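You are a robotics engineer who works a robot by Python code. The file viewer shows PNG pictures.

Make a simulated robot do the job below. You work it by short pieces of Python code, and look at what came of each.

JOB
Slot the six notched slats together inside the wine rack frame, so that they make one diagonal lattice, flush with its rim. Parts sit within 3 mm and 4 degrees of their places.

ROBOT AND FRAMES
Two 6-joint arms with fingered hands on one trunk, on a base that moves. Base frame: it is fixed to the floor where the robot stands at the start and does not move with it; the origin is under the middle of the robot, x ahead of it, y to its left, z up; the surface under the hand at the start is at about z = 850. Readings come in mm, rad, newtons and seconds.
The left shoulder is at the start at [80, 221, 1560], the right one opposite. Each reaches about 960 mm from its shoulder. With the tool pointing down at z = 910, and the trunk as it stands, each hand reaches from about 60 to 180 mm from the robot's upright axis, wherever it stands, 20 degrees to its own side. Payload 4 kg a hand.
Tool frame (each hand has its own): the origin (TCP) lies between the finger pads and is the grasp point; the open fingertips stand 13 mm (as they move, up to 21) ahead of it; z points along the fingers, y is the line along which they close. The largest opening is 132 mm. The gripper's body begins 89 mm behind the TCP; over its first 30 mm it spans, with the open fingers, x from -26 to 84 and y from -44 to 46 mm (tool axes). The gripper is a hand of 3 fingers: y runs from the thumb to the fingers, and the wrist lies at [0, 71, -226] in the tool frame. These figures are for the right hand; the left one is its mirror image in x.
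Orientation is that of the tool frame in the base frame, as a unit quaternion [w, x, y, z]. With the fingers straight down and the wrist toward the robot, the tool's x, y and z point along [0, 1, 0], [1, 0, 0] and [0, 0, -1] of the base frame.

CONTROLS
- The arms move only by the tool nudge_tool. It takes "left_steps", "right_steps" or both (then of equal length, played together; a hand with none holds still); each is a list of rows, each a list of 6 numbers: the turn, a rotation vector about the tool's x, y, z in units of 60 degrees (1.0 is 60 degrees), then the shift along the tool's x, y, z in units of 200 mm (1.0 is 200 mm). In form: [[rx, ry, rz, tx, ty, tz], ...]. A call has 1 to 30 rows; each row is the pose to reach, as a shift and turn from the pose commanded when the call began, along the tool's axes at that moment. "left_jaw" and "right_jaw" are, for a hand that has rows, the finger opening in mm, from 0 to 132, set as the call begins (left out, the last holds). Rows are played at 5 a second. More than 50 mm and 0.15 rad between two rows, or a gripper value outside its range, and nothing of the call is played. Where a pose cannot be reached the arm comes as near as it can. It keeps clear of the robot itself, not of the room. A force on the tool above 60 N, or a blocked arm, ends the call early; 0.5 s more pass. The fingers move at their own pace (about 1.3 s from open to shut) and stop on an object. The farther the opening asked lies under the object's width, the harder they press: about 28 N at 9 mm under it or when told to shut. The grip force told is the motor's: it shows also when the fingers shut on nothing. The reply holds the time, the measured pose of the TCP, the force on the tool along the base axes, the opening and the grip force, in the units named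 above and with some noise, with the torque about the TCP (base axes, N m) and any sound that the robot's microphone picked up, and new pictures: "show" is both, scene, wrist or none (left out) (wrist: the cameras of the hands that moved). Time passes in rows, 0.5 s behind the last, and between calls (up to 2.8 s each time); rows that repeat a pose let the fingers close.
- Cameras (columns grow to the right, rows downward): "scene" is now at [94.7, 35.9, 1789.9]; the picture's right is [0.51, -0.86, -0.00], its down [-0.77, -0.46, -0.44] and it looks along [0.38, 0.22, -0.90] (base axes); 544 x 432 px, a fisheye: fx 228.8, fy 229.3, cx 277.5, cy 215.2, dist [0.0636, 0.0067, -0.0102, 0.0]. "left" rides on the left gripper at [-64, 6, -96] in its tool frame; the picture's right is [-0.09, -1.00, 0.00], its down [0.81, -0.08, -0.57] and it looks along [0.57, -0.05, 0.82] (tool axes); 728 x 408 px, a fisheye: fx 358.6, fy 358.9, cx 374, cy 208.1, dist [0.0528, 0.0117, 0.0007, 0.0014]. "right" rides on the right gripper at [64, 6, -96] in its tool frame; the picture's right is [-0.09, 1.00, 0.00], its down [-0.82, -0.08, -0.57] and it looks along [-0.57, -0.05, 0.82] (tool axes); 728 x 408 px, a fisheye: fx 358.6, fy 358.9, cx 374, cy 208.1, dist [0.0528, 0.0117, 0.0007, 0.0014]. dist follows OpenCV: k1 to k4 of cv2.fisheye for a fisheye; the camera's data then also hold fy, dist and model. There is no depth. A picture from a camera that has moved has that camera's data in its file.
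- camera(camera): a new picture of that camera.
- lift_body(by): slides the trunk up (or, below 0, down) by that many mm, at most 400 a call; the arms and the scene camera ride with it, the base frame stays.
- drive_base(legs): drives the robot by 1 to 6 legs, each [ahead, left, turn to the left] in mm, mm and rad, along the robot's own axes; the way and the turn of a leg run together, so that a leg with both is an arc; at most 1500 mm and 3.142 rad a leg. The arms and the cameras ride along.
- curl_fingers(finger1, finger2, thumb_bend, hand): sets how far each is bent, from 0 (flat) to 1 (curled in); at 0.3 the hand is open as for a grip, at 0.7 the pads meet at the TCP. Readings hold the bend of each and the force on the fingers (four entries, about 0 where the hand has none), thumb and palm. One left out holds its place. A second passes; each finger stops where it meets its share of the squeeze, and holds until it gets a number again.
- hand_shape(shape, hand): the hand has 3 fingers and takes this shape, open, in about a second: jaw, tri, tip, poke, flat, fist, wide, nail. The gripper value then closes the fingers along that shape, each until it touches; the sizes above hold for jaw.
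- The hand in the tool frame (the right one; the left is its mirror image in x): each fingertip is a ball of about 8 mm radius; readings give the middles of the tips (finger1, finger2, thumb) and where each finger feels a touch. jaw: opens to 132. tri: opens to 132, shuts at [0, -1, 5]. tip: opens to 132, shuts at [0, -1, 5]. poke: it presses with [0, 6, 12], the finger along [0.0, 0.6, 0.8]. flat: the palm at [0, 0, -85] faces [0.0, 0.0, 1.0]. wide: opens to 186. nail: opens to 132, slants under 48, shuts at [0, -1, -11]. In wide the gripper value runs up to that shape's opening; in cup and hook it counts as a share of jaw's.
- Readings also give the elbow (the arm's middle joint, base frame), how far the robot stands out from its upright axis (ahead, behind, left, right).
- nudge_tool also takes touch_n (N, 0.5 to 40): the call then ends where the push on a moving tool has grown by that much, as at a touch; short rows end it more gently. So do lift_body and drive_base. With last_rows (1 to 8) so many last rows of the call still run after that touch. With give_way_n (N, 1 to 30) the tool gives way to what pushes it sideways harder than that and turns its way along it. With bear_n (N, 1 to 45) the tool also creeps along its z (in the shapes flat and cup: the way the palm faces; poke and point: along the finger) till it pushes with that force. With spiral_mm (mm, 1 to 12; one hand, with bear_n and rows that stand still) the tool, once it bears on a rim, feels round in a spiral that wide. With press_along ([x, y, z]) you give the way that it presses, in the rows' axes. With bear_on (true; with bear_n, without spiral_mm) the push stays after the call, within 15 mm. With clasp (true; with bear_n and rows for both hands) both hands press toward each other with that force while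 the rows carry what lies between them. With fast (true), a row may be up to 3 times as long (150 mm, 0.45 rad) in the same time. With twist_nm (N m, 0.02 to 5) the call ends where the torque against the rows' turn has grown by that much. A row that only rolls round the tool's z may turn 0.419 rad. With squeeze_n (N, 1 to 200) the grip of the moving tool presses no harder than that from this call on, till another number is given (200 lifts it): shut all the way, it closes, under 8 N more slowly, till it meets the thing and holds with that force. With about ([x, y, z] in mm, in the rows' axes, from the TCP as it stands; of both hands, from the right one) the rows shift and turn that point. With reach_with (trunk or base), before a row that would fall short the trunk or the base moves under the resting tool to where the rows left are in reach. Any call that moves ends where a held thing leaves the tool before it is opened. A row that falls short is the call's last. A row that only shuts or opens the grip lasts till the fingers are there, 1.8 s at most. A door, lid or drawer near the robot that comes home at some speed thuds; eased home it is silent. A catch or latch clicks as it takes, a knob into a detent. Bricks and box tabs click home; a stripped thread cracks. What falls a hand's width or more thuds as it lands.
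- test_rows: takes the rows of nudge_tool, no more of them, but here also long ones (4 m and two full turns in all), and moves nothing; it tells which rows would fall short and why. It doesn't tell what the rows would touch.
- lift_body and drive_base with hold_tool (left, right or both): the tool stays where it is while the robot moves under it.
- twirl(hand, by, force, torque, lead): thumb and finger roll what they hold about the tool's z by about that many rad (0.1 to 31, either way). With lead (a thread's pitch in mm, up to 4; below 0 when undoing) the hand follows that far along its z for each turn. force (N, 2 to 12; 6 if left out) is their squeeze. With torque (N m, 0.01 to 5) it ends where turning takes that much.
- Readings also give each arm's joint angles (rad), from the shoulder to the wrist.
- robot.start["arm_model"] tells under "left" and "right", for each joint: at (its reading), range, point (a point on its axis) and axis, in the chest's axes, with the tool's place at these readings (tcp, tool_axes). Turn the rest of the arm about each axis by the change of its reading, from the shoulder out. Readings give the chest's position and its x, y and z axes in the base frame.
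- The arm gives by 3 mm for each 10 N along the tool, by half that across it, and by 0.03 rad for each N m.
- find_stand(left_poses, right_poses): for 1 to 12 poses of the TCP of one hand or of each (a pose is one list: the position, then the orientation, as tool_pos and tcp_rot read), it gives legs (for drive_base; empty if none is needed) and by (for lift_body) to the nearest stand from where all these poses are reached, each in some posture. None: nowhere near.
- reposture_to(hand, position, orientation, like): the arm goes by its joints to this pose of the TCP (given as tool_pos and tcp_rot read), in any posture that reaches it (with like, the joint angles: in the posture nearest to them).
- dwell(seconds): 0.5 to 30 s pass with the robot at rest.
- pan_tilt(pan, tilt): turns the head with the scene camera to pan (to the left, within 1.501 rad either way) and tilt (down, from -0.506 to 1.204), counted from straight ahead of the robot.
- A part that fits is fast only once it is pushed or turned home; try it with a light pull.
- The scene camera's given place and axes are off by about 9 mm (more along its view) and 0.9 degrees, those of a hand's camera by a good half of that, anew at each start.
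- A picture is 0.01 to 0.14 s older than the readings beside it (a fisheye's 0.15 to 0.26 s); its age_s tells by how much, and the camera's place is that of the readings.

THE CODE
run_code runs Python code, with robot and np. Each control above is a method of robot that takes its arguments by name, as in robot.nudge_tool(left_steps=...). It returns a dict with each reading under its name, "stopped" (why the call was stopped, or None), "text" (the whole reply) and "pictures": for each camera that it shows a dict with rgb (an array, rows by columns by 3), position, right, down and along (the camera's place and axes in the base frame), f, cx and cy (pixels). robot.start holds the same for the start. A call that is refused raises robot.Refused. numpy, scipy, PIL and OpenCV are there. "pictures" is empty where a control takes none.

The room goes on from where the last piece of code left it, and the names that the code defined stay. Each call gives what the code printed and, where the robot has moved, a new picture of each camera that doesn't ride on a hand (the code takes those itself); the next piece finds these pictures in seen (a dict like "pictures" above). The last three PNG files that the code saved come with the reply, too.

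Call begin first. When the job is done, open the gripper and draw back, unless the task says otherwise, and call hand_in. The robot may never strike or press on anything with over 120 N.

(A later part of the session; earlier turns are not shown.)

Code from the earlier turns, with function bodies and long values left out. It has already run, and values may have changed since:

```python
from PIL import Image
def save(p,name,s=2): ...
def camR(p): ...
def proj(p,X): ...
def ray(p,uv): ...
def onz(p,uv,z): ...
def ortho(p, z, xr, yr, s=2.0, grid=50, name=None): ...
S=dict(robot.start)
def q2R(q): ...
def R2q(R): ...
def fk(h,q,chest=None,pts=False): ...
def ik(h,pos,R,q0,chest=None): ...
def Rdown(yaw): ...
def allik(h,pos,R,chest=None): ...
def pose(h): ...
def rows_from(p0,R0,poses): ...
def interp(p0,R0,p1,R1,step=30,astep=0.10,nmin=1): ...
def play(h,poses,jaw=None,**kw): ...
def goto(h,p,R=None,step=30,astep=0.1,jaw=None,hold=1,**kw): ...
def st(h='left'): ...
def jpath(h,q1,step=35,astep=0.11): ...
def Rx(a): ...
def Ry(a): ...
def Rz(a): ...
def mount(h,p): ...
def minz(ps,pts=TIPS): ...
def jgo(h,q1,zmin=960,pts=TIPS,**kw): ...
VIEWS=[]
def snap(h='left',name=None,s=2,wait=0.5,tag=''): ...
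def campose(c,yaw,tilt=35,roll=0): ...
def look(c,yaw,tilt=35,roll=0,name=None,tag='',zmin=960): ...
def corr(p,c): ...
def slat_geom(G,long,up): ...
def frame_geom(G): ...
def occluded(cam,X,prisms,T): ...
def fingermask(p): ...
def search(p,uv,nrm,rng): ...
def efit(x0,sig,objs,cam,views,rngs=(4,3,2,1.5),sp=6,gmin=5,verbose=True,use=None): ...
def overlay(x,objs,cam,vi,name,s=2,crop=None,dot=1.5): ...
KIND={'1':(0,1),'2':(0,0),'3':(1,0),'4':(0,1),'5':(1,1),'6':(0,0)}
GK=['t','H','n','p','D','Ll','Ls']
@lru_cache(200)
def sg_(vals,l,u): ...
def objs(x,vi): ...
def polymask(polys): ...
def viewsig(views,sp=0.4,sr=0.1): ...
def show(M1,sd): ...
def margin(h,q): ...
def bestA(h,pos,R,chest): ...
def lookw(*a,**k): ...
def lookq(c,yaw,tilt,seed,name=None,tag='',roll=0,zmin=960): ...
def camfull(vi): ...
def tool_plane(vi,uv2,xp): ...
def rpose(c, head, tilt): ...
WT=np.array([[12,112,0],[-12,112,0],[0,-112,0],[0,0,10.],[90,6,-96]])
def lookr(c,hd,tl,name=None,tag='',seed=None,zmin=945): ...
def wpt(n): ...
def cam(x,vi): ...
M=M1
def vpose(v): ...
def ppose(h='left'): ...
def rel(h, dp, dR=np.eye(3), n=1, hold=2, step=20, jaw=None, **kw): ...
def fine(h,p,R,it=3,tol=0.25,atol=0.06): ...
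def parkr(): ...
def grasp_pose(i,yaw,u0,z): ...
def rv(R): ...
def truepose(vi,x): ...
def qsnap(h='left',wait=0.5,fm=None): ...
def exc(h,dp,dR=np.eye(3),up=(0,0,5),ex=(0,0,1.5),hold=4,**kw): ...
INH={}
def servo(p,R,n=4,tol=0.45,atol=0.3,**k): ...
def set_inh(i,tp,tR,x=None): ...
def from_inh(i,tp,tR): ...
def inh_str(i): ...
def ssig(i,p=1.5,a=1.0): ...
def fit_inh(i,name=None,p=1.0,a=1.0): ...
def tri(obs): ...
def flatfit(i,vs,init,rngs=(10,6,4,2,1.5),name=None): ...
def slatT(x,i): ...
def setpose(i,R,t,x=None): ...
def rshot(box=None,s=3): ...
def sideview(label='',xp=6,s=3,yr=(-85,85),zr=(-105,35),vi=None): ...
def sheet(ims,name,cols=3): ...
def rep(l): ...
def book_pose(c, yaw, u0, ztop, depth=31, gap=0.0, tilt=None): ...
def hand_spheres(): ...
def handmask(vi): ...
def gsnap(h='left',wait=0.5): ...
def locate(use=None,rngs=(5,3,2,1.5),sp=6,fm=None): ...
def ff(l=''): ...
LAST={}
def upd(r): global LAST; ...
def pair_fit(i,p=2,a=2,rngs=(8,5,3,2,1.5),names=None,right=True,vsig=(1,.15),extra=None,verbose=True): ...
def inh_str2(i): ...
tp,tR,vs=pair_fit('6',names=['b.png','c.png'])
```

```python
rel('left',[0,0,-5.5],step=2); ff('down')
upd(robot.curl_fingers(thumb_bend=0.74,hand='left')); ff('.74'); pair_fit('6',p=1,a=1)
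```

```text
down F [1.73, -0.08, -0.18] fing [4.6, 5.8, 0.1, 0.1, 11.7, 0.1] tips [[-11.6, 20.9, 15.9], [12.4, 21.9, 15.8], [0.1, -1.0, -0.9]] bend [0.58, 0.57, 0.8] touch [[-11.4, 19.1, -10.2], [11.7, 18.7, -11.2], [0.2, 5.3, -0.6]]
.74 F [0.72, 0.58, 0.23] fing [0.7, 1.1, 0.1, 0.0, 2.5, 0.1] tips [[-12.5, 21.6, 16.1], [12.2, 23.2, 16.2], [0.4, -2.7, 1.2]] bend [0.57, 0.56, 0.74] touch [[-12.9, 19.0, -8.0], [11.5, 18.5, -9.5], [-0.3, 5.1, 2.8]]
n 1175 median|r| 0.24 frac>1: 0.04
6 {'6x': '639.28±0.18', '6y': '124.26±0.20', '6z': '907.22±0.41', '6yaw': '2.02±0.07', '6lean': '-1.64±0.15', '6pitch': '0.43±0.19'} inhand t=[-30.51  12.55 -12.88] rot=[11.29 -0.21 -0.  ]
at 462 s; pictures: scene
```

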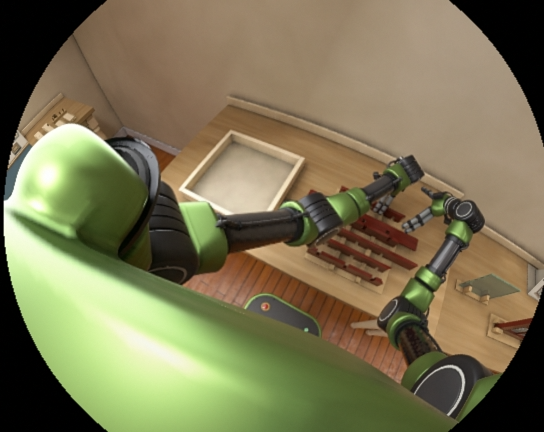

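```python
upd(robot.curl_fingers(thumb_bend=0.62,hand='left')); ff('.62')
INH.clear()
rel('left',Rdown(182.08)[:,1]*3); ff('off'); pair_fit('6',p=1,a=1)
rel('left',[0,0,70],step=12); st()
```

```text
.62 F [0.1, -0.23, 0.23] fing [0.0, 0.2, 0.0, 0.1, 0.0, 0.1] tips [[-12.1, 22.6, 15.8], [11.9, 24.4, 15.8], [-0.9, -21.7, 3.8]] bend [0.57, 0.56, 0.62] touch None
off F [0.0, 0.07, 0.01] fing [0.0, 0.0, 0.1, 0.0, 0.0, 0.0] tips [[-12.1, 22.6, 15.8], [11.9, 24.4, 15.8], [-0.9, -21.7, 3.8]] bend [0.57, 0.56, 0.62] touch None
n 1199 median|r| 0.24 frac>1: 0.04
6 {'6x': '638.24±0.16', '6y': '124.17±0.20', '6z': '907.26±0.38', '6yaw': '2.00±0.07', '6lean': '-0.43±0.15', '6pitch': '0.64±0.18'} 
left t=468 pos [646.7  95.7 963.2] yaw -177.94 z [-0.223 -0.005 -0.975] F [0.0, -0.1, 0.2] T [-0.03, 0.02, -0.01] open 32.6 grip 0.1 q [-0.54  0.81  0.    1.05 -0.26 -1.46 -2.59]
at 468 s; pictures: scene
```

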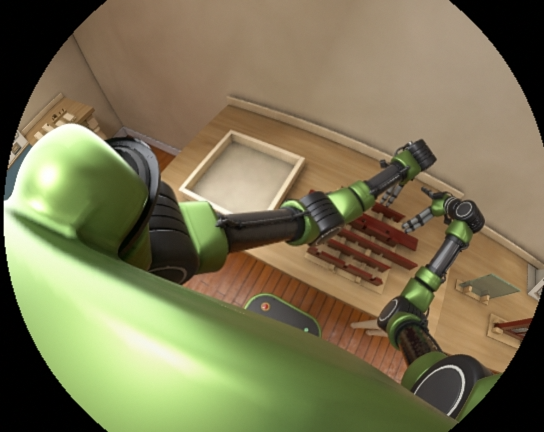

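```python
M['6z']=906;M['6pitch']=0
TILT=10.3
def book_pose(c,yaw,u0,ztop,depth=26,gap=0.0,tilt=None,tip=(23,15.8)):
    R0=Rdown(yaw); R=R0@Rx(-(TILT if tilt is None else tilt))
    tp=np.array([c[0],c[1],ztop-depth])+R0[:,0]*u0+R0[:,1]*(6+8+gap)
    return tp-R@np.array([0,*tip]),R
FC=np.array([M['Fx'],M['Fy']]); FY=M['Fyaw']
def slot(d,r=100): return FC+r*Rz(d-47+45+FY)[:2,0]
tasks={'p1':((364,127),2),'p2':((418,117),2),'p3':((473,119),182),'p4':((528,121),182),'p5':((584,133),182),'p5b':((584,133),2),'p6':((638,125),182),
 'd227':(slot(227),227),'d47':(slot(47),227),'c227':(FC,227),'c317':(FC,317),'d137':(slot(137),317),'d317':(slot(317),317)}
ch0=np.array([3,0,1560.])
for by in (203,260,313):
  for dz in (0,-90,-190):
    s=''
    for k,(c,yaw) in tasks.items():
        p,R=book_pose(c,yaw,30,907)
        qs=[bestA('left',p+[0,0,z],R,ch0+[0,by,dz]) for z in (0,70)]
        s+=' %s:'%k+'/'.join('--' if q is None else '%.2f'%margin('left',q) for q in qs)
    print(by,dz,s)
```

```text
203 0  p1:0.13/-- p2:0.15/-- p3:0.77/0.67 p4:0.69/0.63 p5:--/0.59 p5b:--/0.11 p6:--/-- d227:0.52/0.46 d47:0.37/0.29 c227:0.41/0.35 c317:0.40/0.20 d137:0.45/0.26 d317:0.42/0.19
203 -90  p1:--/-- p2:--/-- p3:0.65/0.52 p4:0.61/0.54 p5:0.56/0.49 p5b:0.04/-- p6:0.18/0.50 d227:0.44/0.38 d47:0.28/0.24 c227:0.33/0.29 c317:0.15/-- d137:0.21/0.05 d317:0.13/--
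203 -190  p1:--/-- p2:--/-- p3:0.45/0.28 p4:0.51/0.36 p5:0.47/0.42 p5b:--/-- p6:0.47/0.42 d227:0.36/0.19 d47:0.22/0.19 c227:0.27/0.23 c317:--/-- d137:--/-- d317:--/--
260 0  p1:0.20/0.00 p2:0.22/0.02 p3:0.71/0.78 p4:--/0.75 p5:--/0.39 p5b:--/0.25 p6:--/-- d227:0.68/0.61 d47:0.47/0.39 c227:0.54/0.47 c317:0.32/0.12 d137:0.37/0.19 d317:0.35/0.12
260 -90  p1:--/-- p2:--/-- p3:0.74/0.55 p4:0.72/0.64 p5:0.57/0.60 p5b:0.16/-- p6:--/0.28 d227:0.59/0.43 d47:0.37/0.32 c227:0.45/0.40 c317:0.07/-- d137:0.14/-- d317:0.07/--
260 -190  p1:--/-- p2:--/-- p3:0.48/0.32 p4:0.57/0.41 p5:0.57/0.51 p5b:--/-- p6:0.54/0.52 d227:0.34/0.14 d47:0.31/0.27 c227:0.37/0.25 c317:--/-- d137:--/-- d317:--/--
313 0  p1:0.27/0.07 p2:0.32/0.10 p3:--/0.79 p4:--/0.36 p5:--/-- p5b:--/-- p6:--/-- d227:0.81/0.62 d47:0.57/0.49 c227:0.66/0.58 c317:0.26/0.06 d137:0.31/0.12 d317:0.30/0.07
313 -90  p1:0.02/-- p2:0.04/-- p3:0.80/0.60 p4:0.56/0.72 p5:--/0.58 p5b:--/0.05 p6:--/-- d227:0.57/0.38 d47:0.47/0.41 c227:0.56/0.47 c317:0.01/-- d137:0.07/-- d317:0.02/--
313 -190  p1:--/-- p2:--/-- p3:0.53/0.37 p4:0.64/0.47 p5:0.68/0.59 p5b:--/-- p6:--/0.31 d227:0.30/0.10 d47:0.39/0.34 c227:0.39/0.21 c317:--/-- d137:--/-- d317:--/--
at 468 s; pictures: none, as the robot has not moved
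```

```python
upd(robot.lift_body(by=205))
QRP=[0.65,0.0,0,2.2,0,-1.3,-2.3]
jgo('right',QRP,zmin=1000,pts=WT); st('right')
upd(robot.drive_base(legs=[[0,112,0]])); st(); print(S['chest position'],S['robot x, y, heading'])
gp,gR=book_pose((M['1x'],M['1y']),2.1,27,907,gap=3)
q,e=ik('left',gp+[0,0,75],gR,[-0.9,0.4,0,1.1,0.6,-1.8,0.8]); print(q,e)
qm=[-0.7,0.5,0,1.3,0.1,-1.85,-0.5]
print(fk('left',qm))
```

```text
right t=474 pos [ 497.5 -251.3 1185.7] yaw 107.95 z [ 0.554  0.182 -0.813] F [-0.3, 0.6, -0.5] T [-0.01, -0.03, 0.05] open 186.2 grip 0.1 q [ 0.65  0.    0.    2.2   0.   -1.3  -2.3 ]
left t=476 pos [ 648.2  205.8 1167.9] yaw -177.93 z [-0.225 -0.004 -0.974] F [-0.2, 0.1, 0.5] T [0.01, -0.03, -0.01] open 32.6 grip 0.0 q [-0.54  0.81  0.    1.05 -0.25 -1.46 -2.59]
[4.5, 311.9, 1574.7] [-1.2, 311.8, -0.0]
[-0.892  0.287  0.     1.326  0.437 -1.908  1.013] 2.5546493278629566e-13
(array([ 512.35 ,   81.465, 1087.577]), array([[ 0.936,  0.324,  0.141],
       [ 0.336, -0.697, -0.633],
       [-0.107,  0.64 , -0.761]]))
at 476 s; pictures: scene
```

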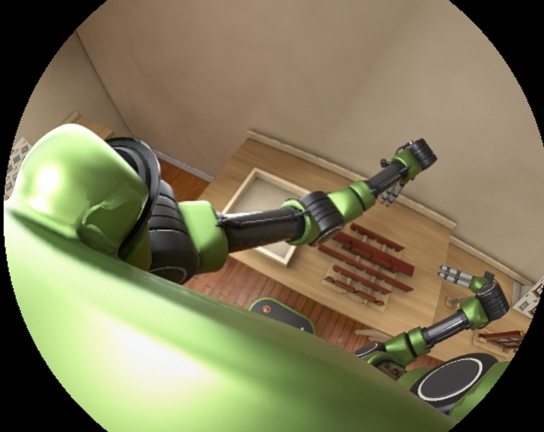

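```python
def prep_hand():
    upd(robot.hand_shape(shape='flat',hand='left')); upd(robot.curl_fingers(thumb_bend=0.62,hand='left')); upd(robot.dwell(seconds=.5)); print(S['left_fingertips'])
prep_hand()
TIP0=(13.5,14.7)
gp,gR=book_pose((M['1x'],M['1y']),2.1,26,907,depth=26.5,gap=4,tilt=10.5,tip=TIP0)
q,e=ik('left',gp+[0,0,70],gR,[-0.9,0.4,0,1.1,0.6,-1.8,0.8])
jgo('left',qm,zmin=960); 
FT=np.array([[12,22,25],[-12,22,25],[0,-30,14.]])
jgo('left',q,zmin=925,pts=FT); st()
goto('left',gp+[0,0,48],gR); servo(gp+[0,0,48],gR)
pt,Rt,vi,Mx=locate(); overlay(Mx,objs,cam,vi,'a.png')
```

```text
[[-12.2, 13.9, 15.0], [11.5, 14.1, 15.2], [0.8, -22.3, 4.4]]
left t=487 pos [369.  154.1 962. ] yaw 2.23 z [ 0.18   0.001 -0.984] F [0.1, 0.1, -0.1] T [-0.01, 0.02, 0.04] open 24.6 grip 0.1 q [-0.87  0.31  0.    1.28  0.43 -1.89  0.99]
servo [-0.76  0.09  0.52] [-0.34  0.25 -0.08]
servo [-0.5   0.16 -0.06] [0.35 0.01 0.44]
servo [ 0.55 -0.04  0.61] [-0.17 -0.3  -0.14]
servo [-0.08  0.13  0.21] [-0.05  0.31 -0.14]
servo [ 0.48  0.67 -0.34] [ 0.09 -0.18 -0.18]
at 494 s; pictures: scene, a.png
```

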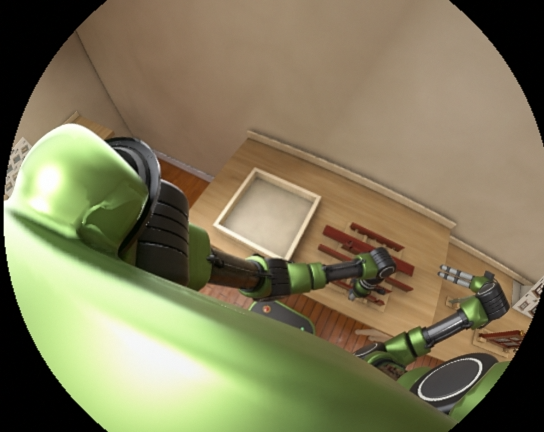

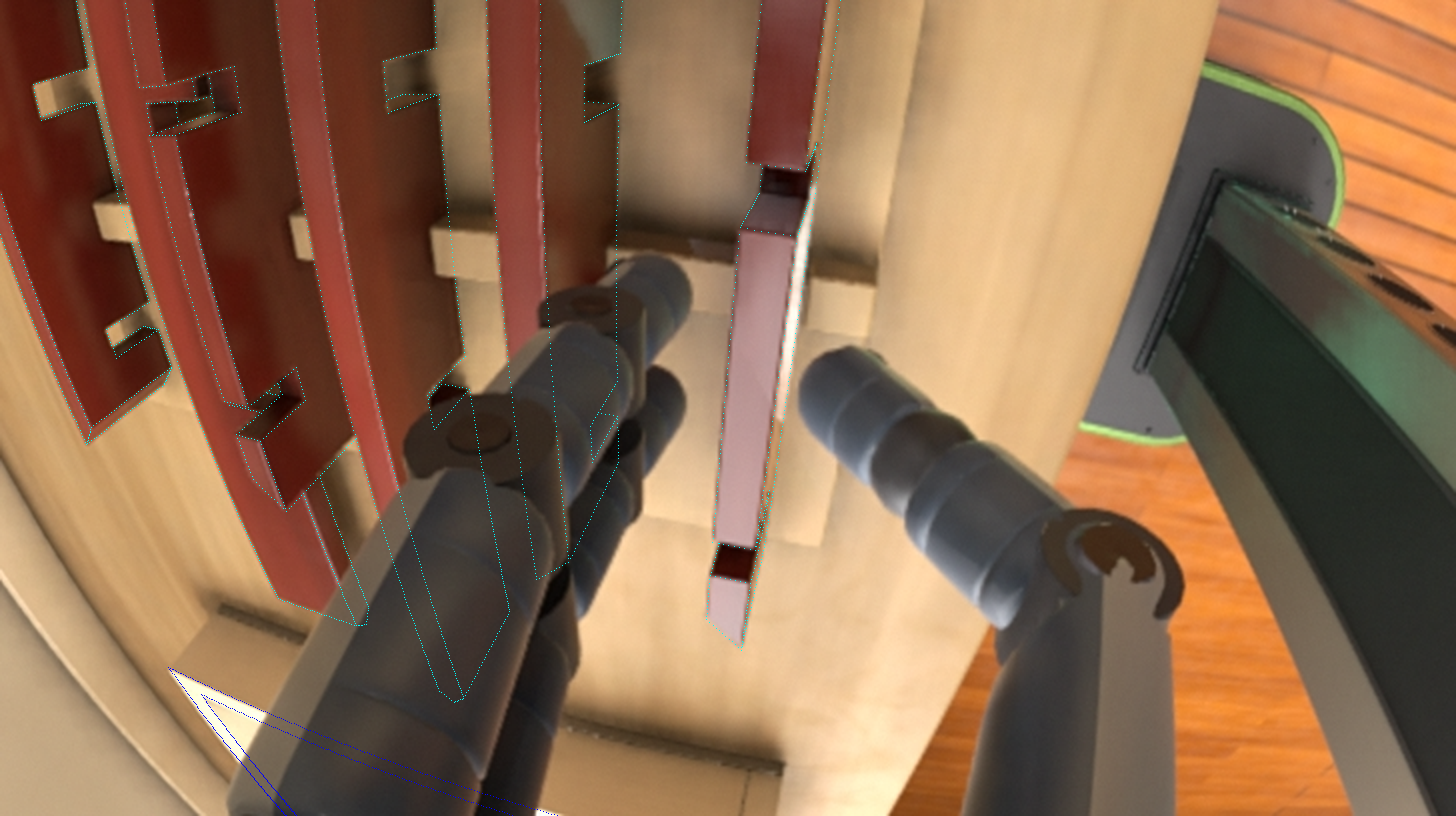

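```python
def grab(i,yaw,down=48):
    Y=Rdown(yaw)[:,1]
    r=rel('left',[0,0,-down],step=8,touch_n=3); ff('down')
    if r['stopped']: rel('left',[0,0,2]); print('touched early'); st(); return False
    rel('left',-Y*5.5,step=2); ff('side')
    for t in (0.68,0.72):
        upd(robot.curl_fingers(thumb_bend=t,hand='left')); ff(t)
    null_side(Y)
    tp,tR,vs=pair_fit(i,right=False,p=1,a=1.5,extra=None); set_inh(i,tp,tR); print(inh_str2(i))
    return True
def null_side(Y,n=7,tol=0.7):
    for k in range(n):
        f=np.dot(S['left_mean force'],Y)
        if abs(f)<tol: break
        rel('left',Y*(np.clip(f*0.6,-2.5,2.5)+np.sign(f)*.4)); upd(robot.dwell(seconds=.8)); print('side',np.round(np.dot(S['left_mean force'],Y),2),end=' ')
    ff('nulled')
ok=grab('1',2.1)
if ok:
    rel('left',[0,0,6],step=3); ff('up'); pair_fit('1',right=False,p=1,a=1,names=['a.png'])
```

```text
down F [-0.38, 0.1, 0.16] fing [0.0, 0.0, 0.0, 0.1, 0.0, 0.1] tips [[-12.2, 13.9, 15.0], [11.5, 14.1, 15.2], [0.8, -22.3, 4.4]] bend [0.61, 0.61, 0.62] touch None
side F [0.41, 0.0, 0.19] fing [0.1, 0.0, 0.0, 0.0, 0.0, 0.1] tips [[-12.2, 13.9, 15.0], [11.5, 14.1, 15.2], [0.8, -22.3, 4.4]] bend [0.61, 0.61, 0.62] touch None
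0.68 F [0.07, 0.09, 0.06] fing [0.2, 0.1, 0.0, 0.1, 0.3, 0.0] tips [[-12.2, 13.9, 15.0], [11.5, 14.1, 15.2], [0.3, -12.4, 4.5]] bend [0.61, 0.61, 0.68] touch None
0.72 F [-3.4, -0.33, 0.22] fing [3.5, 3.3, 0.1, 0.0, 10.0, 0.0] tips [[-11.8, 18.6, 16.3], [12.4, 18.6, 15.6], [0.1, -5.3, 1.7]] bend [0.59, 0.59, 0.75] touch [[-11.5, 16.9, -8.1], [12.1, 17.0, -9.1], [0.3, 1.3, 3.6]]
side -1.8 side -0.73 side -0.64 nulled F [-0.29, 0.01, 0.1] fing [3.5, 3.7, 0.0, 0.0, 7.6, 0.0] tips [[-11.7, 19.9, 16.4], [11.5, 19.6, 15.6], [0.6, -2.9, 0.9]] bend [0.58, 0.58, 0.76] touch [[-11.2, 16.9, -8.1], [12.0, 17.8, -8.3], [-0.4, 2.9, 1.8]]
n 610 median|r| 0.31 frac>1: 0.08
1 {'1x': '365.09±0.19', '1y': '127.07±0.27', '1z': '906.82±0.45', '1yaw': '181.93±0.07', '1lean': '1.69±0.17', '1pitch': '0.17±0.18'} 
inhand t=[-25.63  11.2  -12.73] rot=[11.91  0.02  0.35]
up F [-0.9, -0.25, -1.62] fing [3.6, 3.6, 0.0, 0.1, 8.1, 0.1] tips [[-11.7, 19.9, 16.4], [11.5, 19.6, 15.6], [0.6, -2.9, 0.9]] bend [0.58, 0.58, 0.76] touch [[-11.9, 16.9, -7.0], [11.6, 18.3, -7.6], [-0.2, 3.2, 2.1]]
n 631 median|r| 0.33 frac>1: 0.07
1 {'1x': '365.47±0.19', '1y': '126.59±0.26', '1z': '912.89±0.44', '1yaw': '181.83±0.07', '1lean': '2.07±0.16', '1pitch': '-0.54±0.18'} inhand t=[-26.01  11.1  -12.9 ] rot=[12.22  0.62  0.47]
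at 511 s; pictures: scene, a.png
```

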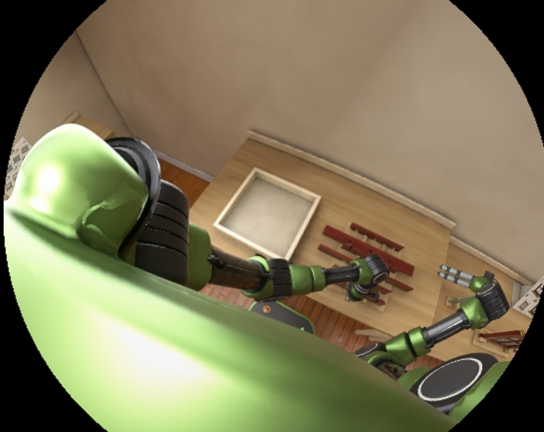

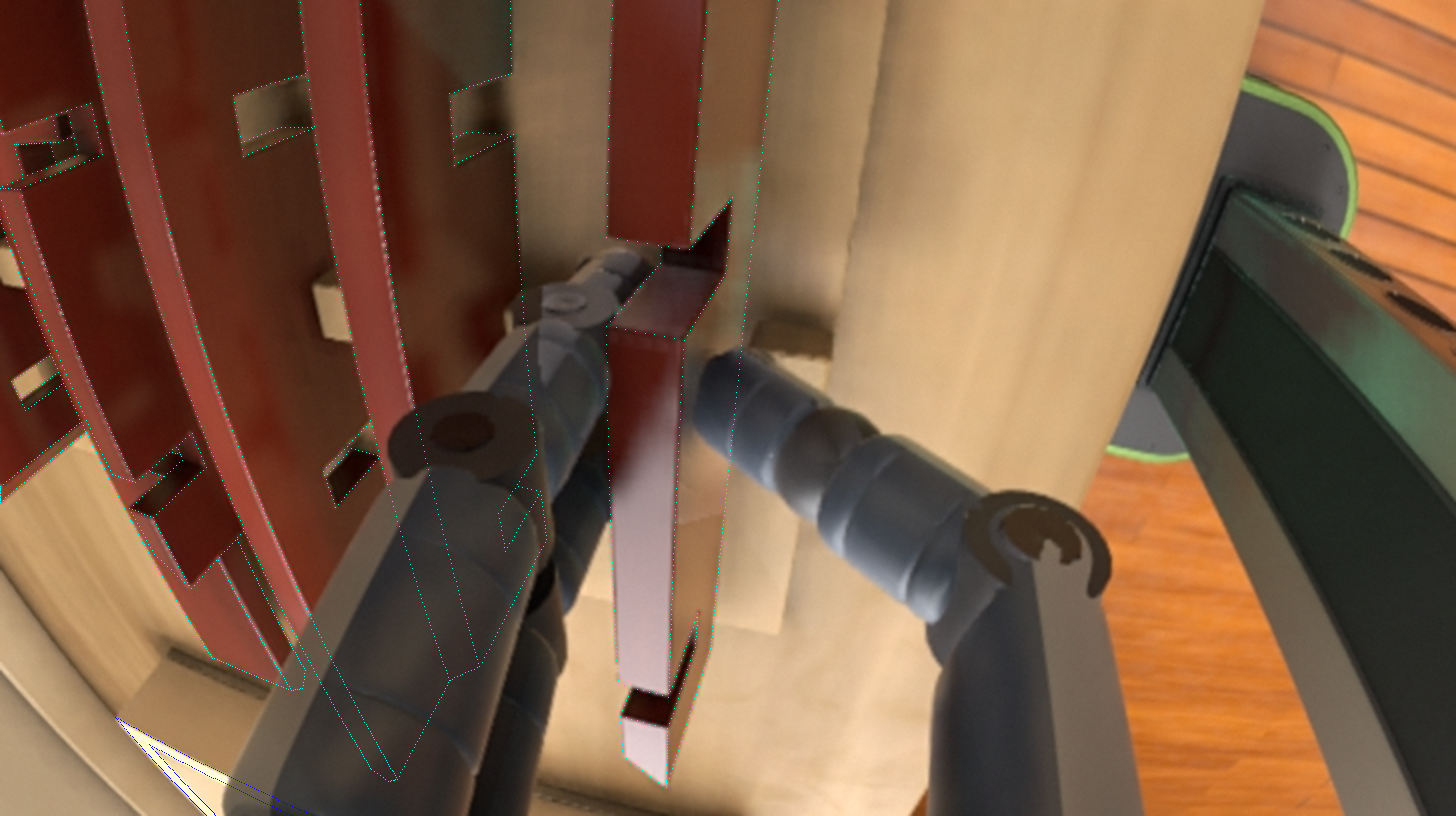

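```python
upd(robot.curl_fingers(thumb_bend=0.79,hand='left')); ff('.79')
null_side(Rdown(2.1)[:,1]); pair_fit('1',right=False,p=1,a=1)
rel('left',[0,0,11],step=3); ff('up')
for k in range(3):
    pair_fit('1',right=False,p=1,a=1); upd(robot.dwell(seconds=1.5))
```

```text
.79 F [-3.7, -0.5, -1.5] fing [9.0, 9.1, 0.0, 0.1, 20.7, 0.0] tips [[-12.0, 26.7, 15.9], [11.5, 27.3, 15.2], [-0.4, 4.5, -2.3]] bend [0.54, 0.54, 0.81] touch [[-10.6, 23.9, -7.4], [11.8, 24.4, -7.1], [-0.2, 8.9, -0.2]]
side -2.72 side -1.49 side -0.95 side -0.46 nulled F [-0.67, -0.03, -0.73] fing [9.3, 9.5, 0.0, 0.1, 18.4, 0.0] tips [[-12.0, 26.7, 15.9], [11.5, 27.3, 15.2], [-0.3, 5.8, -4.3]] bend [0.54, 0.54, 0.81] touch [[-10.3, 24.9, -6.4], [12.8, 24.6, -8.0], [-0.2, 10.3, -2.8]]
n 440 median|r| 0.35 frac>1: 0.06
1 {'1x': '358.49±0.25', '1y': '126.50±0.45', '1z': '913.45±0.78', '1yaw': '181.10±0.14', '1lean': '1.69±0.55', '1pitch': '-0.57±0.36'} inhand t=[-26.24  11.83 -13.61] rot=[11.91  0.67  1.25]
up F [0.07, 0.0, -0.84] fing [9.4, 9.5, 0.0, 0.0, 18.1, 0.0] tips [[-11.7, 28.6, 16.6], [12.5, 28.1, 15.2], [-0.3, 5.8, -4.3]] bend [0.54, 0.54, 0.81] touch [[-10.9, 24.9, -6.5], [12.7, 25.4, -7.8], [0.1, 11.9, -3.1]]
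n 495 median|r| 0.35 frac>1: 0.04
1 {'1x': '359.13±0.24', '1y': '125.96±0.42', '1z': '925.34±0.78', '1yaw': '181.15±0.14', '1lean': '1.18±0.51', '1pitch': '-0.66±0.35'} inhand t=[-26.51  12.19 -14.02] rot=[11.33  0.72  1.2 ]
n 493 median|r| 0.34 frac>1: 0.05
1 {'1x': '359.07±0.24', '1y': '125.53±0.48', '1z': '925.65±0.77', '1yaw': '181.17±0.13', '1lean': '0.98±0.45', '1pitch': '-0.62±0.34'} inhand t=[-26.97  12.15 -14.39] rot=[11.14  0.67  1.18]
n 490 median|r| 0.33 frac>1: 0.04
1 {'1x': '358.96±0.24', '1y': '125.23±0.47', '1z': '926.09±0.77', '1yaw': '181.13±0.13', '1lean': '0.96±0.45', '1pitch': '-0.45±0.34'} inhand t=[-27.27  12.11 -14.88] rot=[11.12  0.49  1.19]
at 528 s; pictures: scene
```

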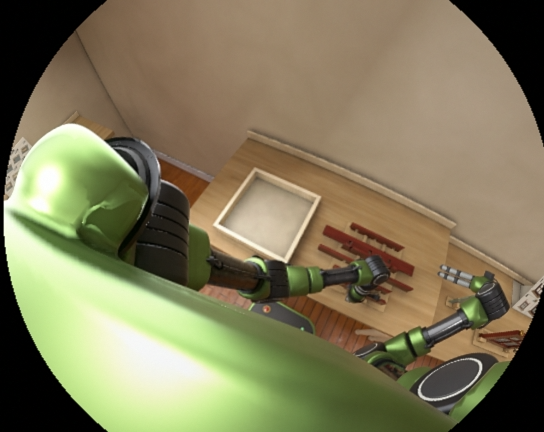

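```python
def guess_inh(i):
    f1,f2,th=S['left_fingertips']; y=(f1[1]+f2[1])/2
    R,t=INH[i]; R0=np.round(R); roll=10.3-(y-21.4)*0.5
    INH[i]=(Rx(roll)@R0,np.array([t[0],12.6+(y-21.4)*0.8,-13.]))
INH['1']=(INH['1'][0],np.array([-26,12,-13.])); guess_inh('1')
pair_fit('1',right=False,p=2,a=3,rngs=(14,10,6,3,2,1.5),names=['a.png']); ff()
upd(robot.dwell(seconds=2)); pair_fit('1',right=False,p=1,a=1)
```

```text
n 665 median|r| 0.32 frac>1: 0.04
1 {'1x': '365.12±0.23', '1y': '126.74±0.29', '1z': '924.21±0.51', '1yaw': '181.97±0.08', '1lean': '0.20±0.17', '1pitch': '-1.14±0.19'} inhand t=[-26.    17.94 -11.84] rot=[10.36  1.26  0.42]
 F [0.22, -0.08, -0.91] fing [9.4, 9.4, 0.0, 0.1, 18.1, 0.0] tips [[-11.7, 28.6, 16.6], [12.5, 28.1, 15.2], [-0.3, 5.8, -4.3]] bend [0.54, 0.54, 0.81] touch [[-11.1, 25.4, -6.5], [12.2, 25.1, -8.3], [0.1, 10.8, -3.6]]
n 670 median|r| 0.32 frac>1: 0.04
1 {'1x': '365.13±0.21', '1y': '126.68±0.27', '1z': '924.23±0.45', '1yaw': '181.97±0.08', '1lean': '0.23±0.17', '1pitch': '-1.15±0.18'} inhand t=[-26.02  17.94 -11.86] rot=[10.38  1.25  0.42]
at 532 s; pictures: scene, a.png
```

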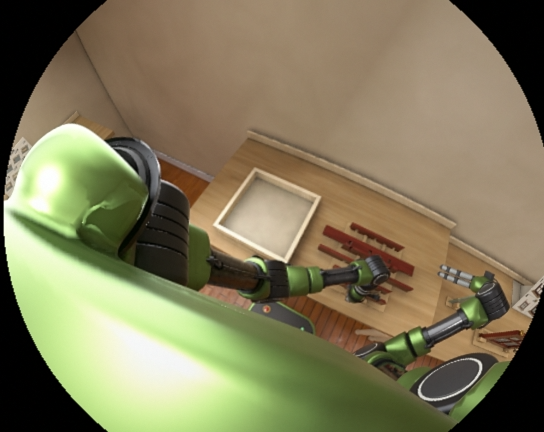

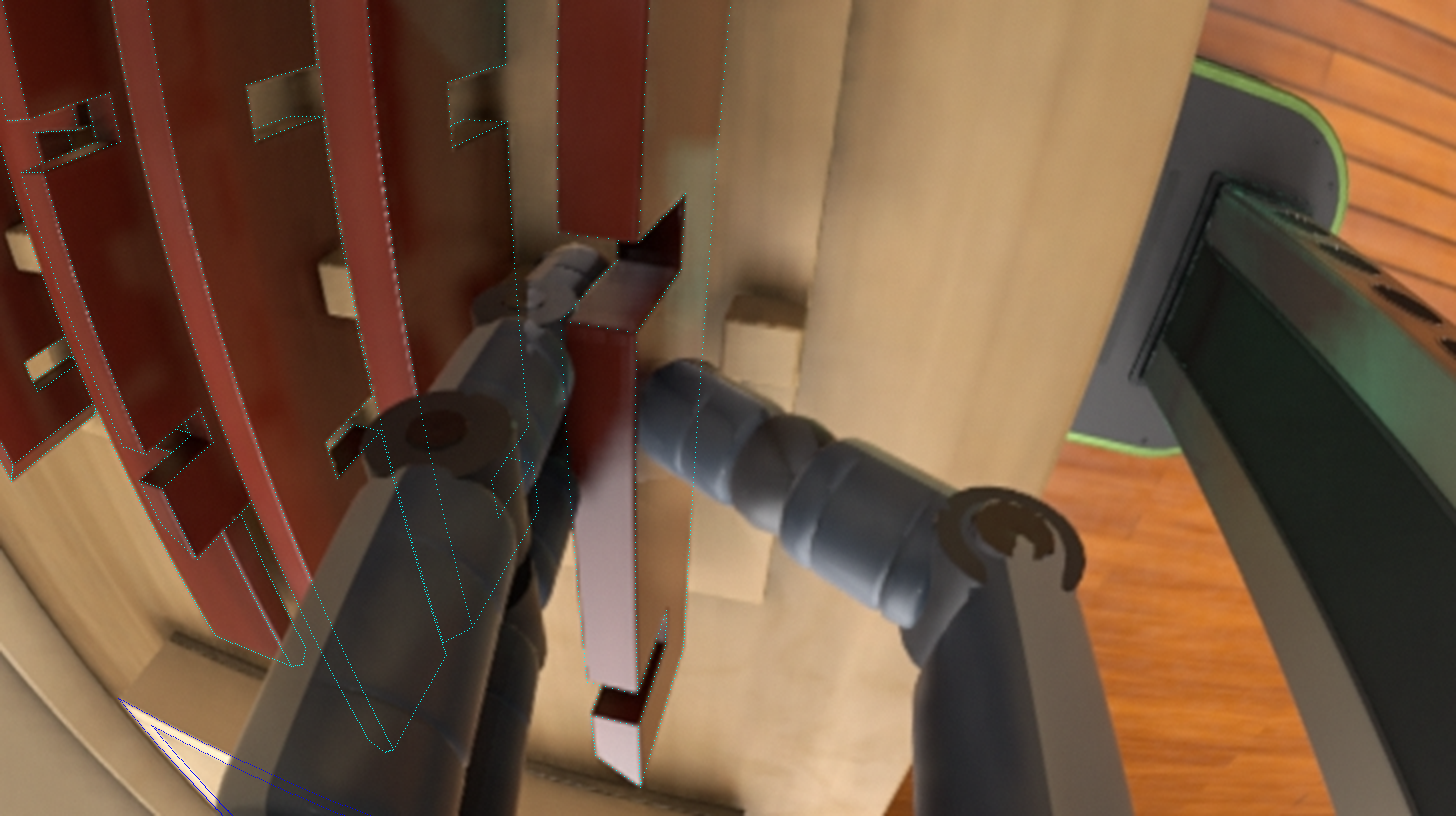

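```python
def slat_pts(i):
    L=(M['Ll'] if KIND[i][0] else M['Ls'])/2; R,t=INH[i]
    return np.array([R@[u,v,w]+t for u in(-L,L) for v in(-6,6) for w in(0,-50)])
def way(wps,step=18,astep=0.07):
    # wps: list of (pos,yaw,tilt); yaw unwrapped
    p0,R0=pose('left'); y0=np.degrees(np.arctan2(-R0[0,0],R0[1,0])); y0+=360*np.round((wps[0][1]-y0)/360)
    t0=-rv(Rdown(y0).T@R0)[0]; last=(p0,y0,t0); ps=[]
    for p,y,t in wps:
        p=np.array(p,float); n=int(np.ceil(max(np.linalg.norm(p-last[0])/step,np.radians(np.hypot(y-last[1],t-last[2]))/astep,1)))
        for k in range(1,n+1):
            s=k/n; ps.append((last[0]+(p-last[0])*s,Rdown(last[1]+(y-last[1])*s)@Rx(-(last[2]+(t-last[2])*s))))
        last=(p,y,t)
    return ps
def check(ps,pts=None):
    q=np.array(S['left_joint angles'],float); worst=0; mm=9
    for p,R in ps:
        q,e=ik('left',p,R,q); worst=max(worst,e); mm=min(mm,margin('left',q))
    print('ik worst %.1f margin %.2f'%(worst,mm),'q end',np.round(q,2),'' if pts is None else 'minz %.0f'%minz(ps[3:],pts),'' if pts is None else 'x range %.0f..%.0f'%(min((p+pts@R.T)[:,0].min() for p,R in ps),max((p+pts@R.T)[:,0].max() for p,R in ps)))
    return worst<1 and mm>0.02
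def slat_target(c,vyaw,ztop,pitch=0,lean=0): return Rz(vyaw-90)@Rx(lean)@Ry(pitch),np.array([c[0],c[1],ztop])
def tool_for(i,Rs,ts): R=Rs@INH[i][0].T; return ts-R@INH[i][1],R
rel('left',[0,0,50],step=10,touch_n=4); st()
p,R=pose('left')
tp,tR=tool_for('1',*slat_target(slot(227,94),45+FY,975))
ps=way([(p+[0,30,20],2,22),((420,350,1000),-30,32),((430,450,1000),-80,25),(tp+[0,0,20],-133,10.4),(tp,-133,10.4)])
print(check(ps,slat_pts('1')))
```

```text
left t=535 pos [348.4 152.7 959.6] yaw 2.28 z [ 0.175  0.006 -0.985] F [0.4, 0.0, -0.4] T [0.04, 0.03, -0.01] open 17.2 grip 18.5 q [-0.91  0.28  0.    1.32  0.44 -1.89  1.03]
ik worst 0.0 margin 0.06 q end [-0.03 -0.05  0.    1.72 -0.39 -1.33 -2.27] minz 921 x range 270..550
True
at 535 s; pictures: scene
```

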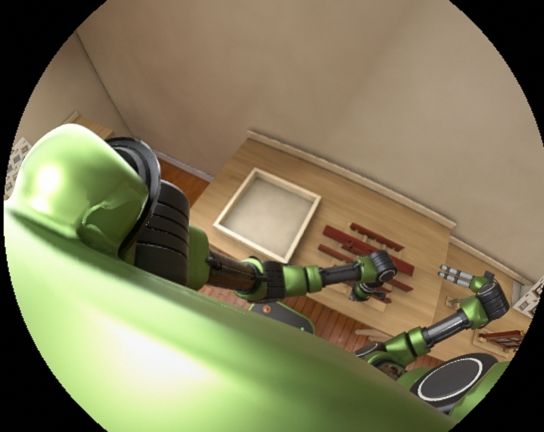

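```python
play('left',ps+[ps[-1]]); st(); ff()
def obsr(c=(500,320,1040),hd=92,tl=25):
    jgo('right',[-0.1,0.1,0,2.0,-0.05,-1.3,-2.35],zmin=945,pts=WT)
    p,R=rpose(c,hd,tl); q,e=ik('right',p,R,S['right_joint angles']); print(e); jgo('right',q,zmin=940,pts=WT)
obsr((520,300,1040),95,25); st('right')
pair_fit('1',p=1.5,a=1,names=['a.png','b.png'])
```

```text
left t=545 pos [461.8 544.7 958.7] yaw -133.13 z [-0.122 -0.13  -0.984] F [-0.3, 0.0, -0.7] T [0.03, -0.05, 0.03] open 17.2 grip 18.5 q [-0.03 -0.06  0.    1.73 -0.39 -1.33 -2.26]
 F [-0.25, 0.0, -0.84] fing [9.3, 9.4, 0.1, 0.1, 18.2, 0.0] tips [[-11.7, 28.6, 16.6], [12.5, 28.1, 15.2], [-0.3, 5.8, -4.3]] bend [0.54, 0.54, 0.81] touch [[-11.0, 25.8, -7.5], [11.3, 25.1, -9.2], [-0.5, 11.6, -2.6]]
3.0996064741929604e-13
right t=552 pos [521.6 400.2 979.6] yaw -175.24 z [-0.037  0.424 -0.905] F [-0.1, -0.5, -0.1] T [0.01, 0.01, 0.01] open 186.2 grip 0.0 q [-0.5   0.13  0.    1.49  0.06 -0.81 -2.59]
n 995 median|r| 0.21 frac>1: 0.04
1 {'1x': '431.65±0.24', '1y': '550.20±0.16', '1z': '972.01±0.13', '1yaw': '46.76±0.05', '1lean': '-0.65±0.12', '1pitch': '-1.84±0.07'} inhand t=[-25.36  18.45 -10.35] rot=[10.19  1.92  0.17]
at 552 s; pictures: scene, a.png, b.png
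```

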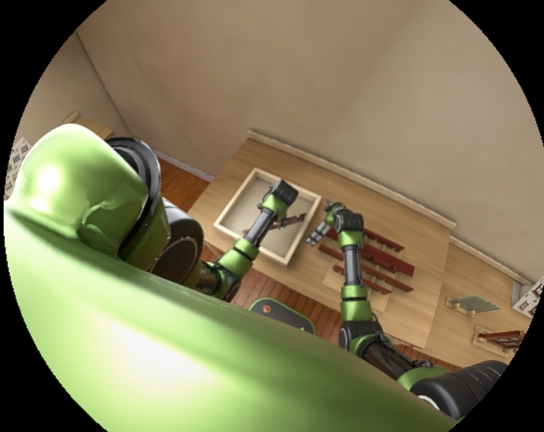

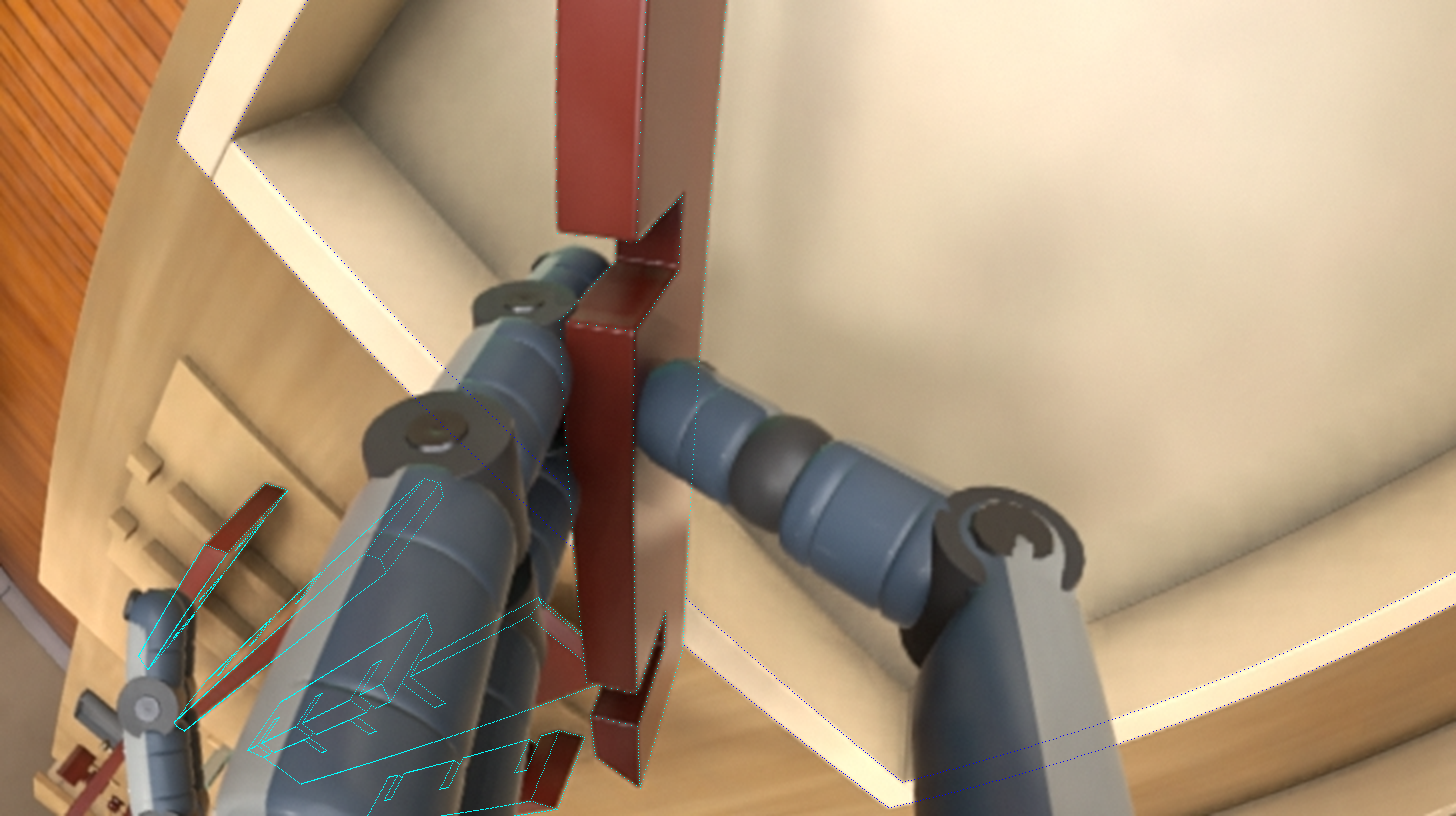

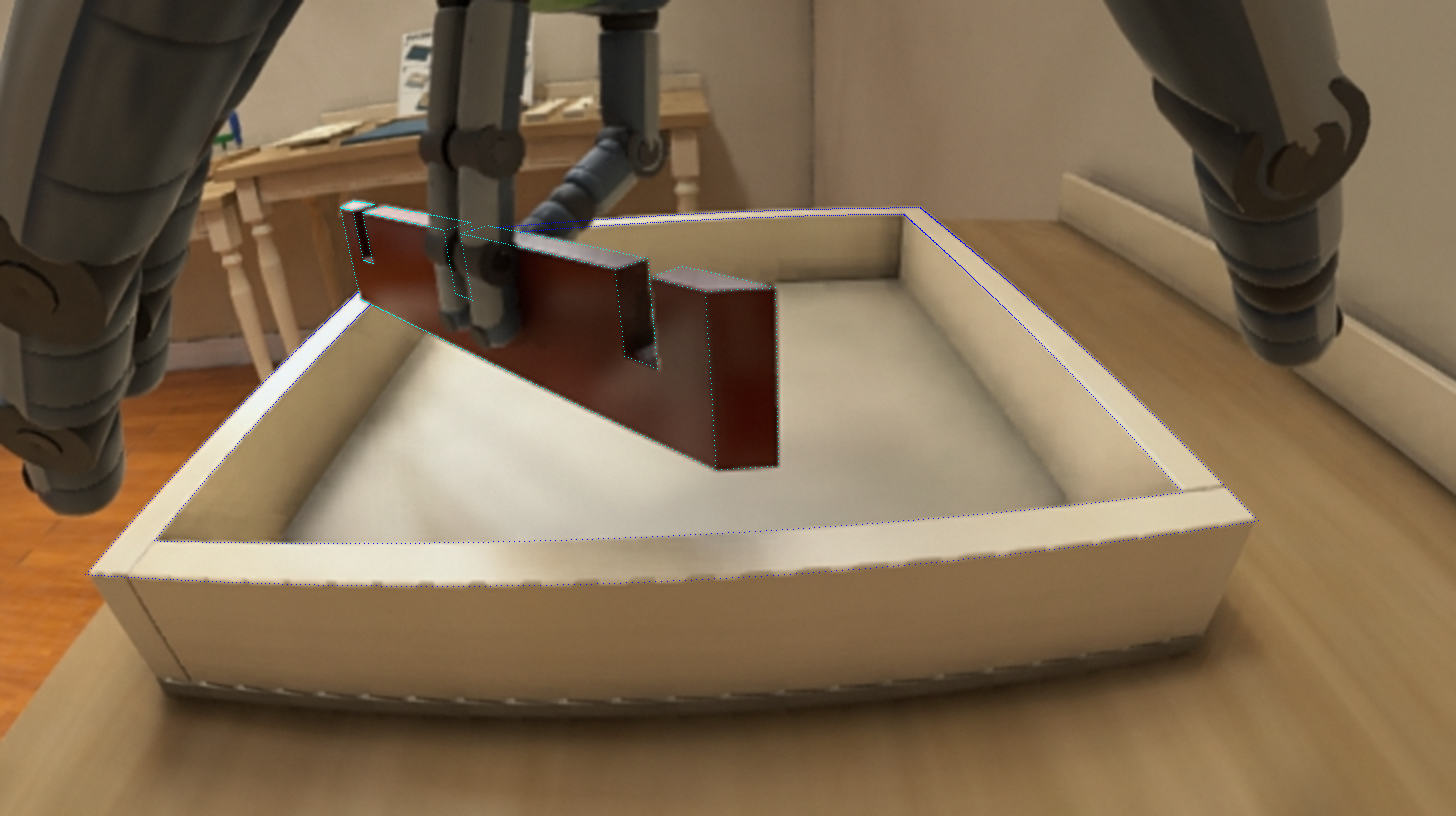

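```python
INFRAME=set()
def objs_f(x,vi):
    O={}
    for i in INFRAME|set(INH): O[i]=(*sg_(tuple(x[k] for k in GK),*KIND[i]),slatT(x,i))
    O['F']=(*frame_geom(x),(Rz(x['Fyaw']),np.array([x['Fx'],x['Fy'],x['Fz']])))
    return O
def ffit(i=None,p=1.5,a=1,rngs=(6,4,2.5,1.5,1.5),names=None,right=True,others=(),op=(1,.5),verbose=False,wait=0.5,vp=1.0,sp=4):
    vl=gsnap(wait=wait); vs=[vl]+([gsnap('right',0)] if right else [])
    if i in INH: from_inh(i,*vpose(VIEWS[vl]))
    sig=ssig(i,p,a) if i else {}; sig.update(viewsig(vs,vp,.15))
    for j in others: sig.update({j+'x':op[0],j+'y':op[0],j+'yaw':op[1],j+'lean':.3})
    Mx,sd,data=efit(M,sig,objs_f,cam,vs,rngs=rngs,sp=sp,verbose=verbose)
    for k in sig: M[k]=Mx[k]
    tp,tR=truepose(vl,M)
    if i in INH: set_inh(i,tp,tR)
    if names:
        for vi,n in zip(vs,names):
            if n is None: continue
            overlay(M,objs_f,cam,vi,n)
            if VIEWS[vi]['hand']=='right': Image.open(n).rotate(180).save(n)
    return tp,tR,vs
def serr(i,Rs,ts,w=-50):
    R,t=slatT(M,i); a=rv(Rs.T@R); d=Rs.T@((t+R@[0,0,w])-(ts+Rs@[0,0,w]))
    return d,a    # (du,dv,dz), (lean,pitch,yaw)
def pe(i,Rs,ts,l=''):
    d,a=serr(i,Rs,ts); print(l,i,'du %.2f dv %.2f dz %.2f | lean %.2f pitch %.2f yaw %.2f'%(*d,*a)); return d,a
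def correct(i,tp,tR,Rs,ts,rot=True,**kw):
    R,t=slatT(M,i); dR=Rs@R.T if rot else np.eye(3); c=t+R@[0,0,-50]; ct=ts+Rs@[0,0,-50]
    return rel('left',(ct+dR@(tp-c))-tp,dR,hold=3,**kw)
def align(i,Rs,ts,tol=(.3,.3,.6),atol=(.35,.3,.12),n=12,others=(),**kw):
    for k in range(n+1):
        tp,tR,vs=ffit(i,others=others); d,a=pe(i,Rs,ts,'al')
        okr=(np.abs(a)<atol).all(); okp=(np.abs(d)<tol).all()
        if (okr and okp) or k==n: break
        r=correct(i,tp,tR,Rs,ts,rot=not okr,**kw)
        if r['stopped']: break
    return okr and okp
Rs,ts=slat_target(slot(227,94),45+FY,970)
align('1',Rs,ts,tol=(1,1,1),atol=(.4,.4,.4),n=4)
r=rel('left',[0,0,-57],step=8,touch_n=3); ff()
ffit('1',names=['a.png','b.png'],verbose=True); pe('1',*slat_target(slot(227,100),45+FY,908))
```

```text
al 1 du 2.53 dv -1.13 dz 2.70 | lean -0.67 pitch -1.84 yaw -0.38
al 1 du 0.47 dv 0.80 dz 0.26 | lean 0.08 pitch -0.30 yaw -0.01
 F [-0.12, 0.16, -0.86] fing [9.3, 9.3, 0.1, 0.1, 18.2, 0.0] tips [[-11.7, 28.6, 16.6], [12.5, 28.1, 15.2], [0.5, 6.3, -4.5]] bend [0.54, 0.54, 0.81] touch [[-11.5, 25.3, -6.5], [12.0, 25.2, -8.8], [0.1, 11.8, -3.3]]
n 843 median|r| 0.22 frac>1: 0.05
 1 du 0.31 dv 6.72 dz 5.36 | lean 0.17 pitch -0.43 yaw -0.01
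at 558 s; pictures: scene, a.png, b.png
```

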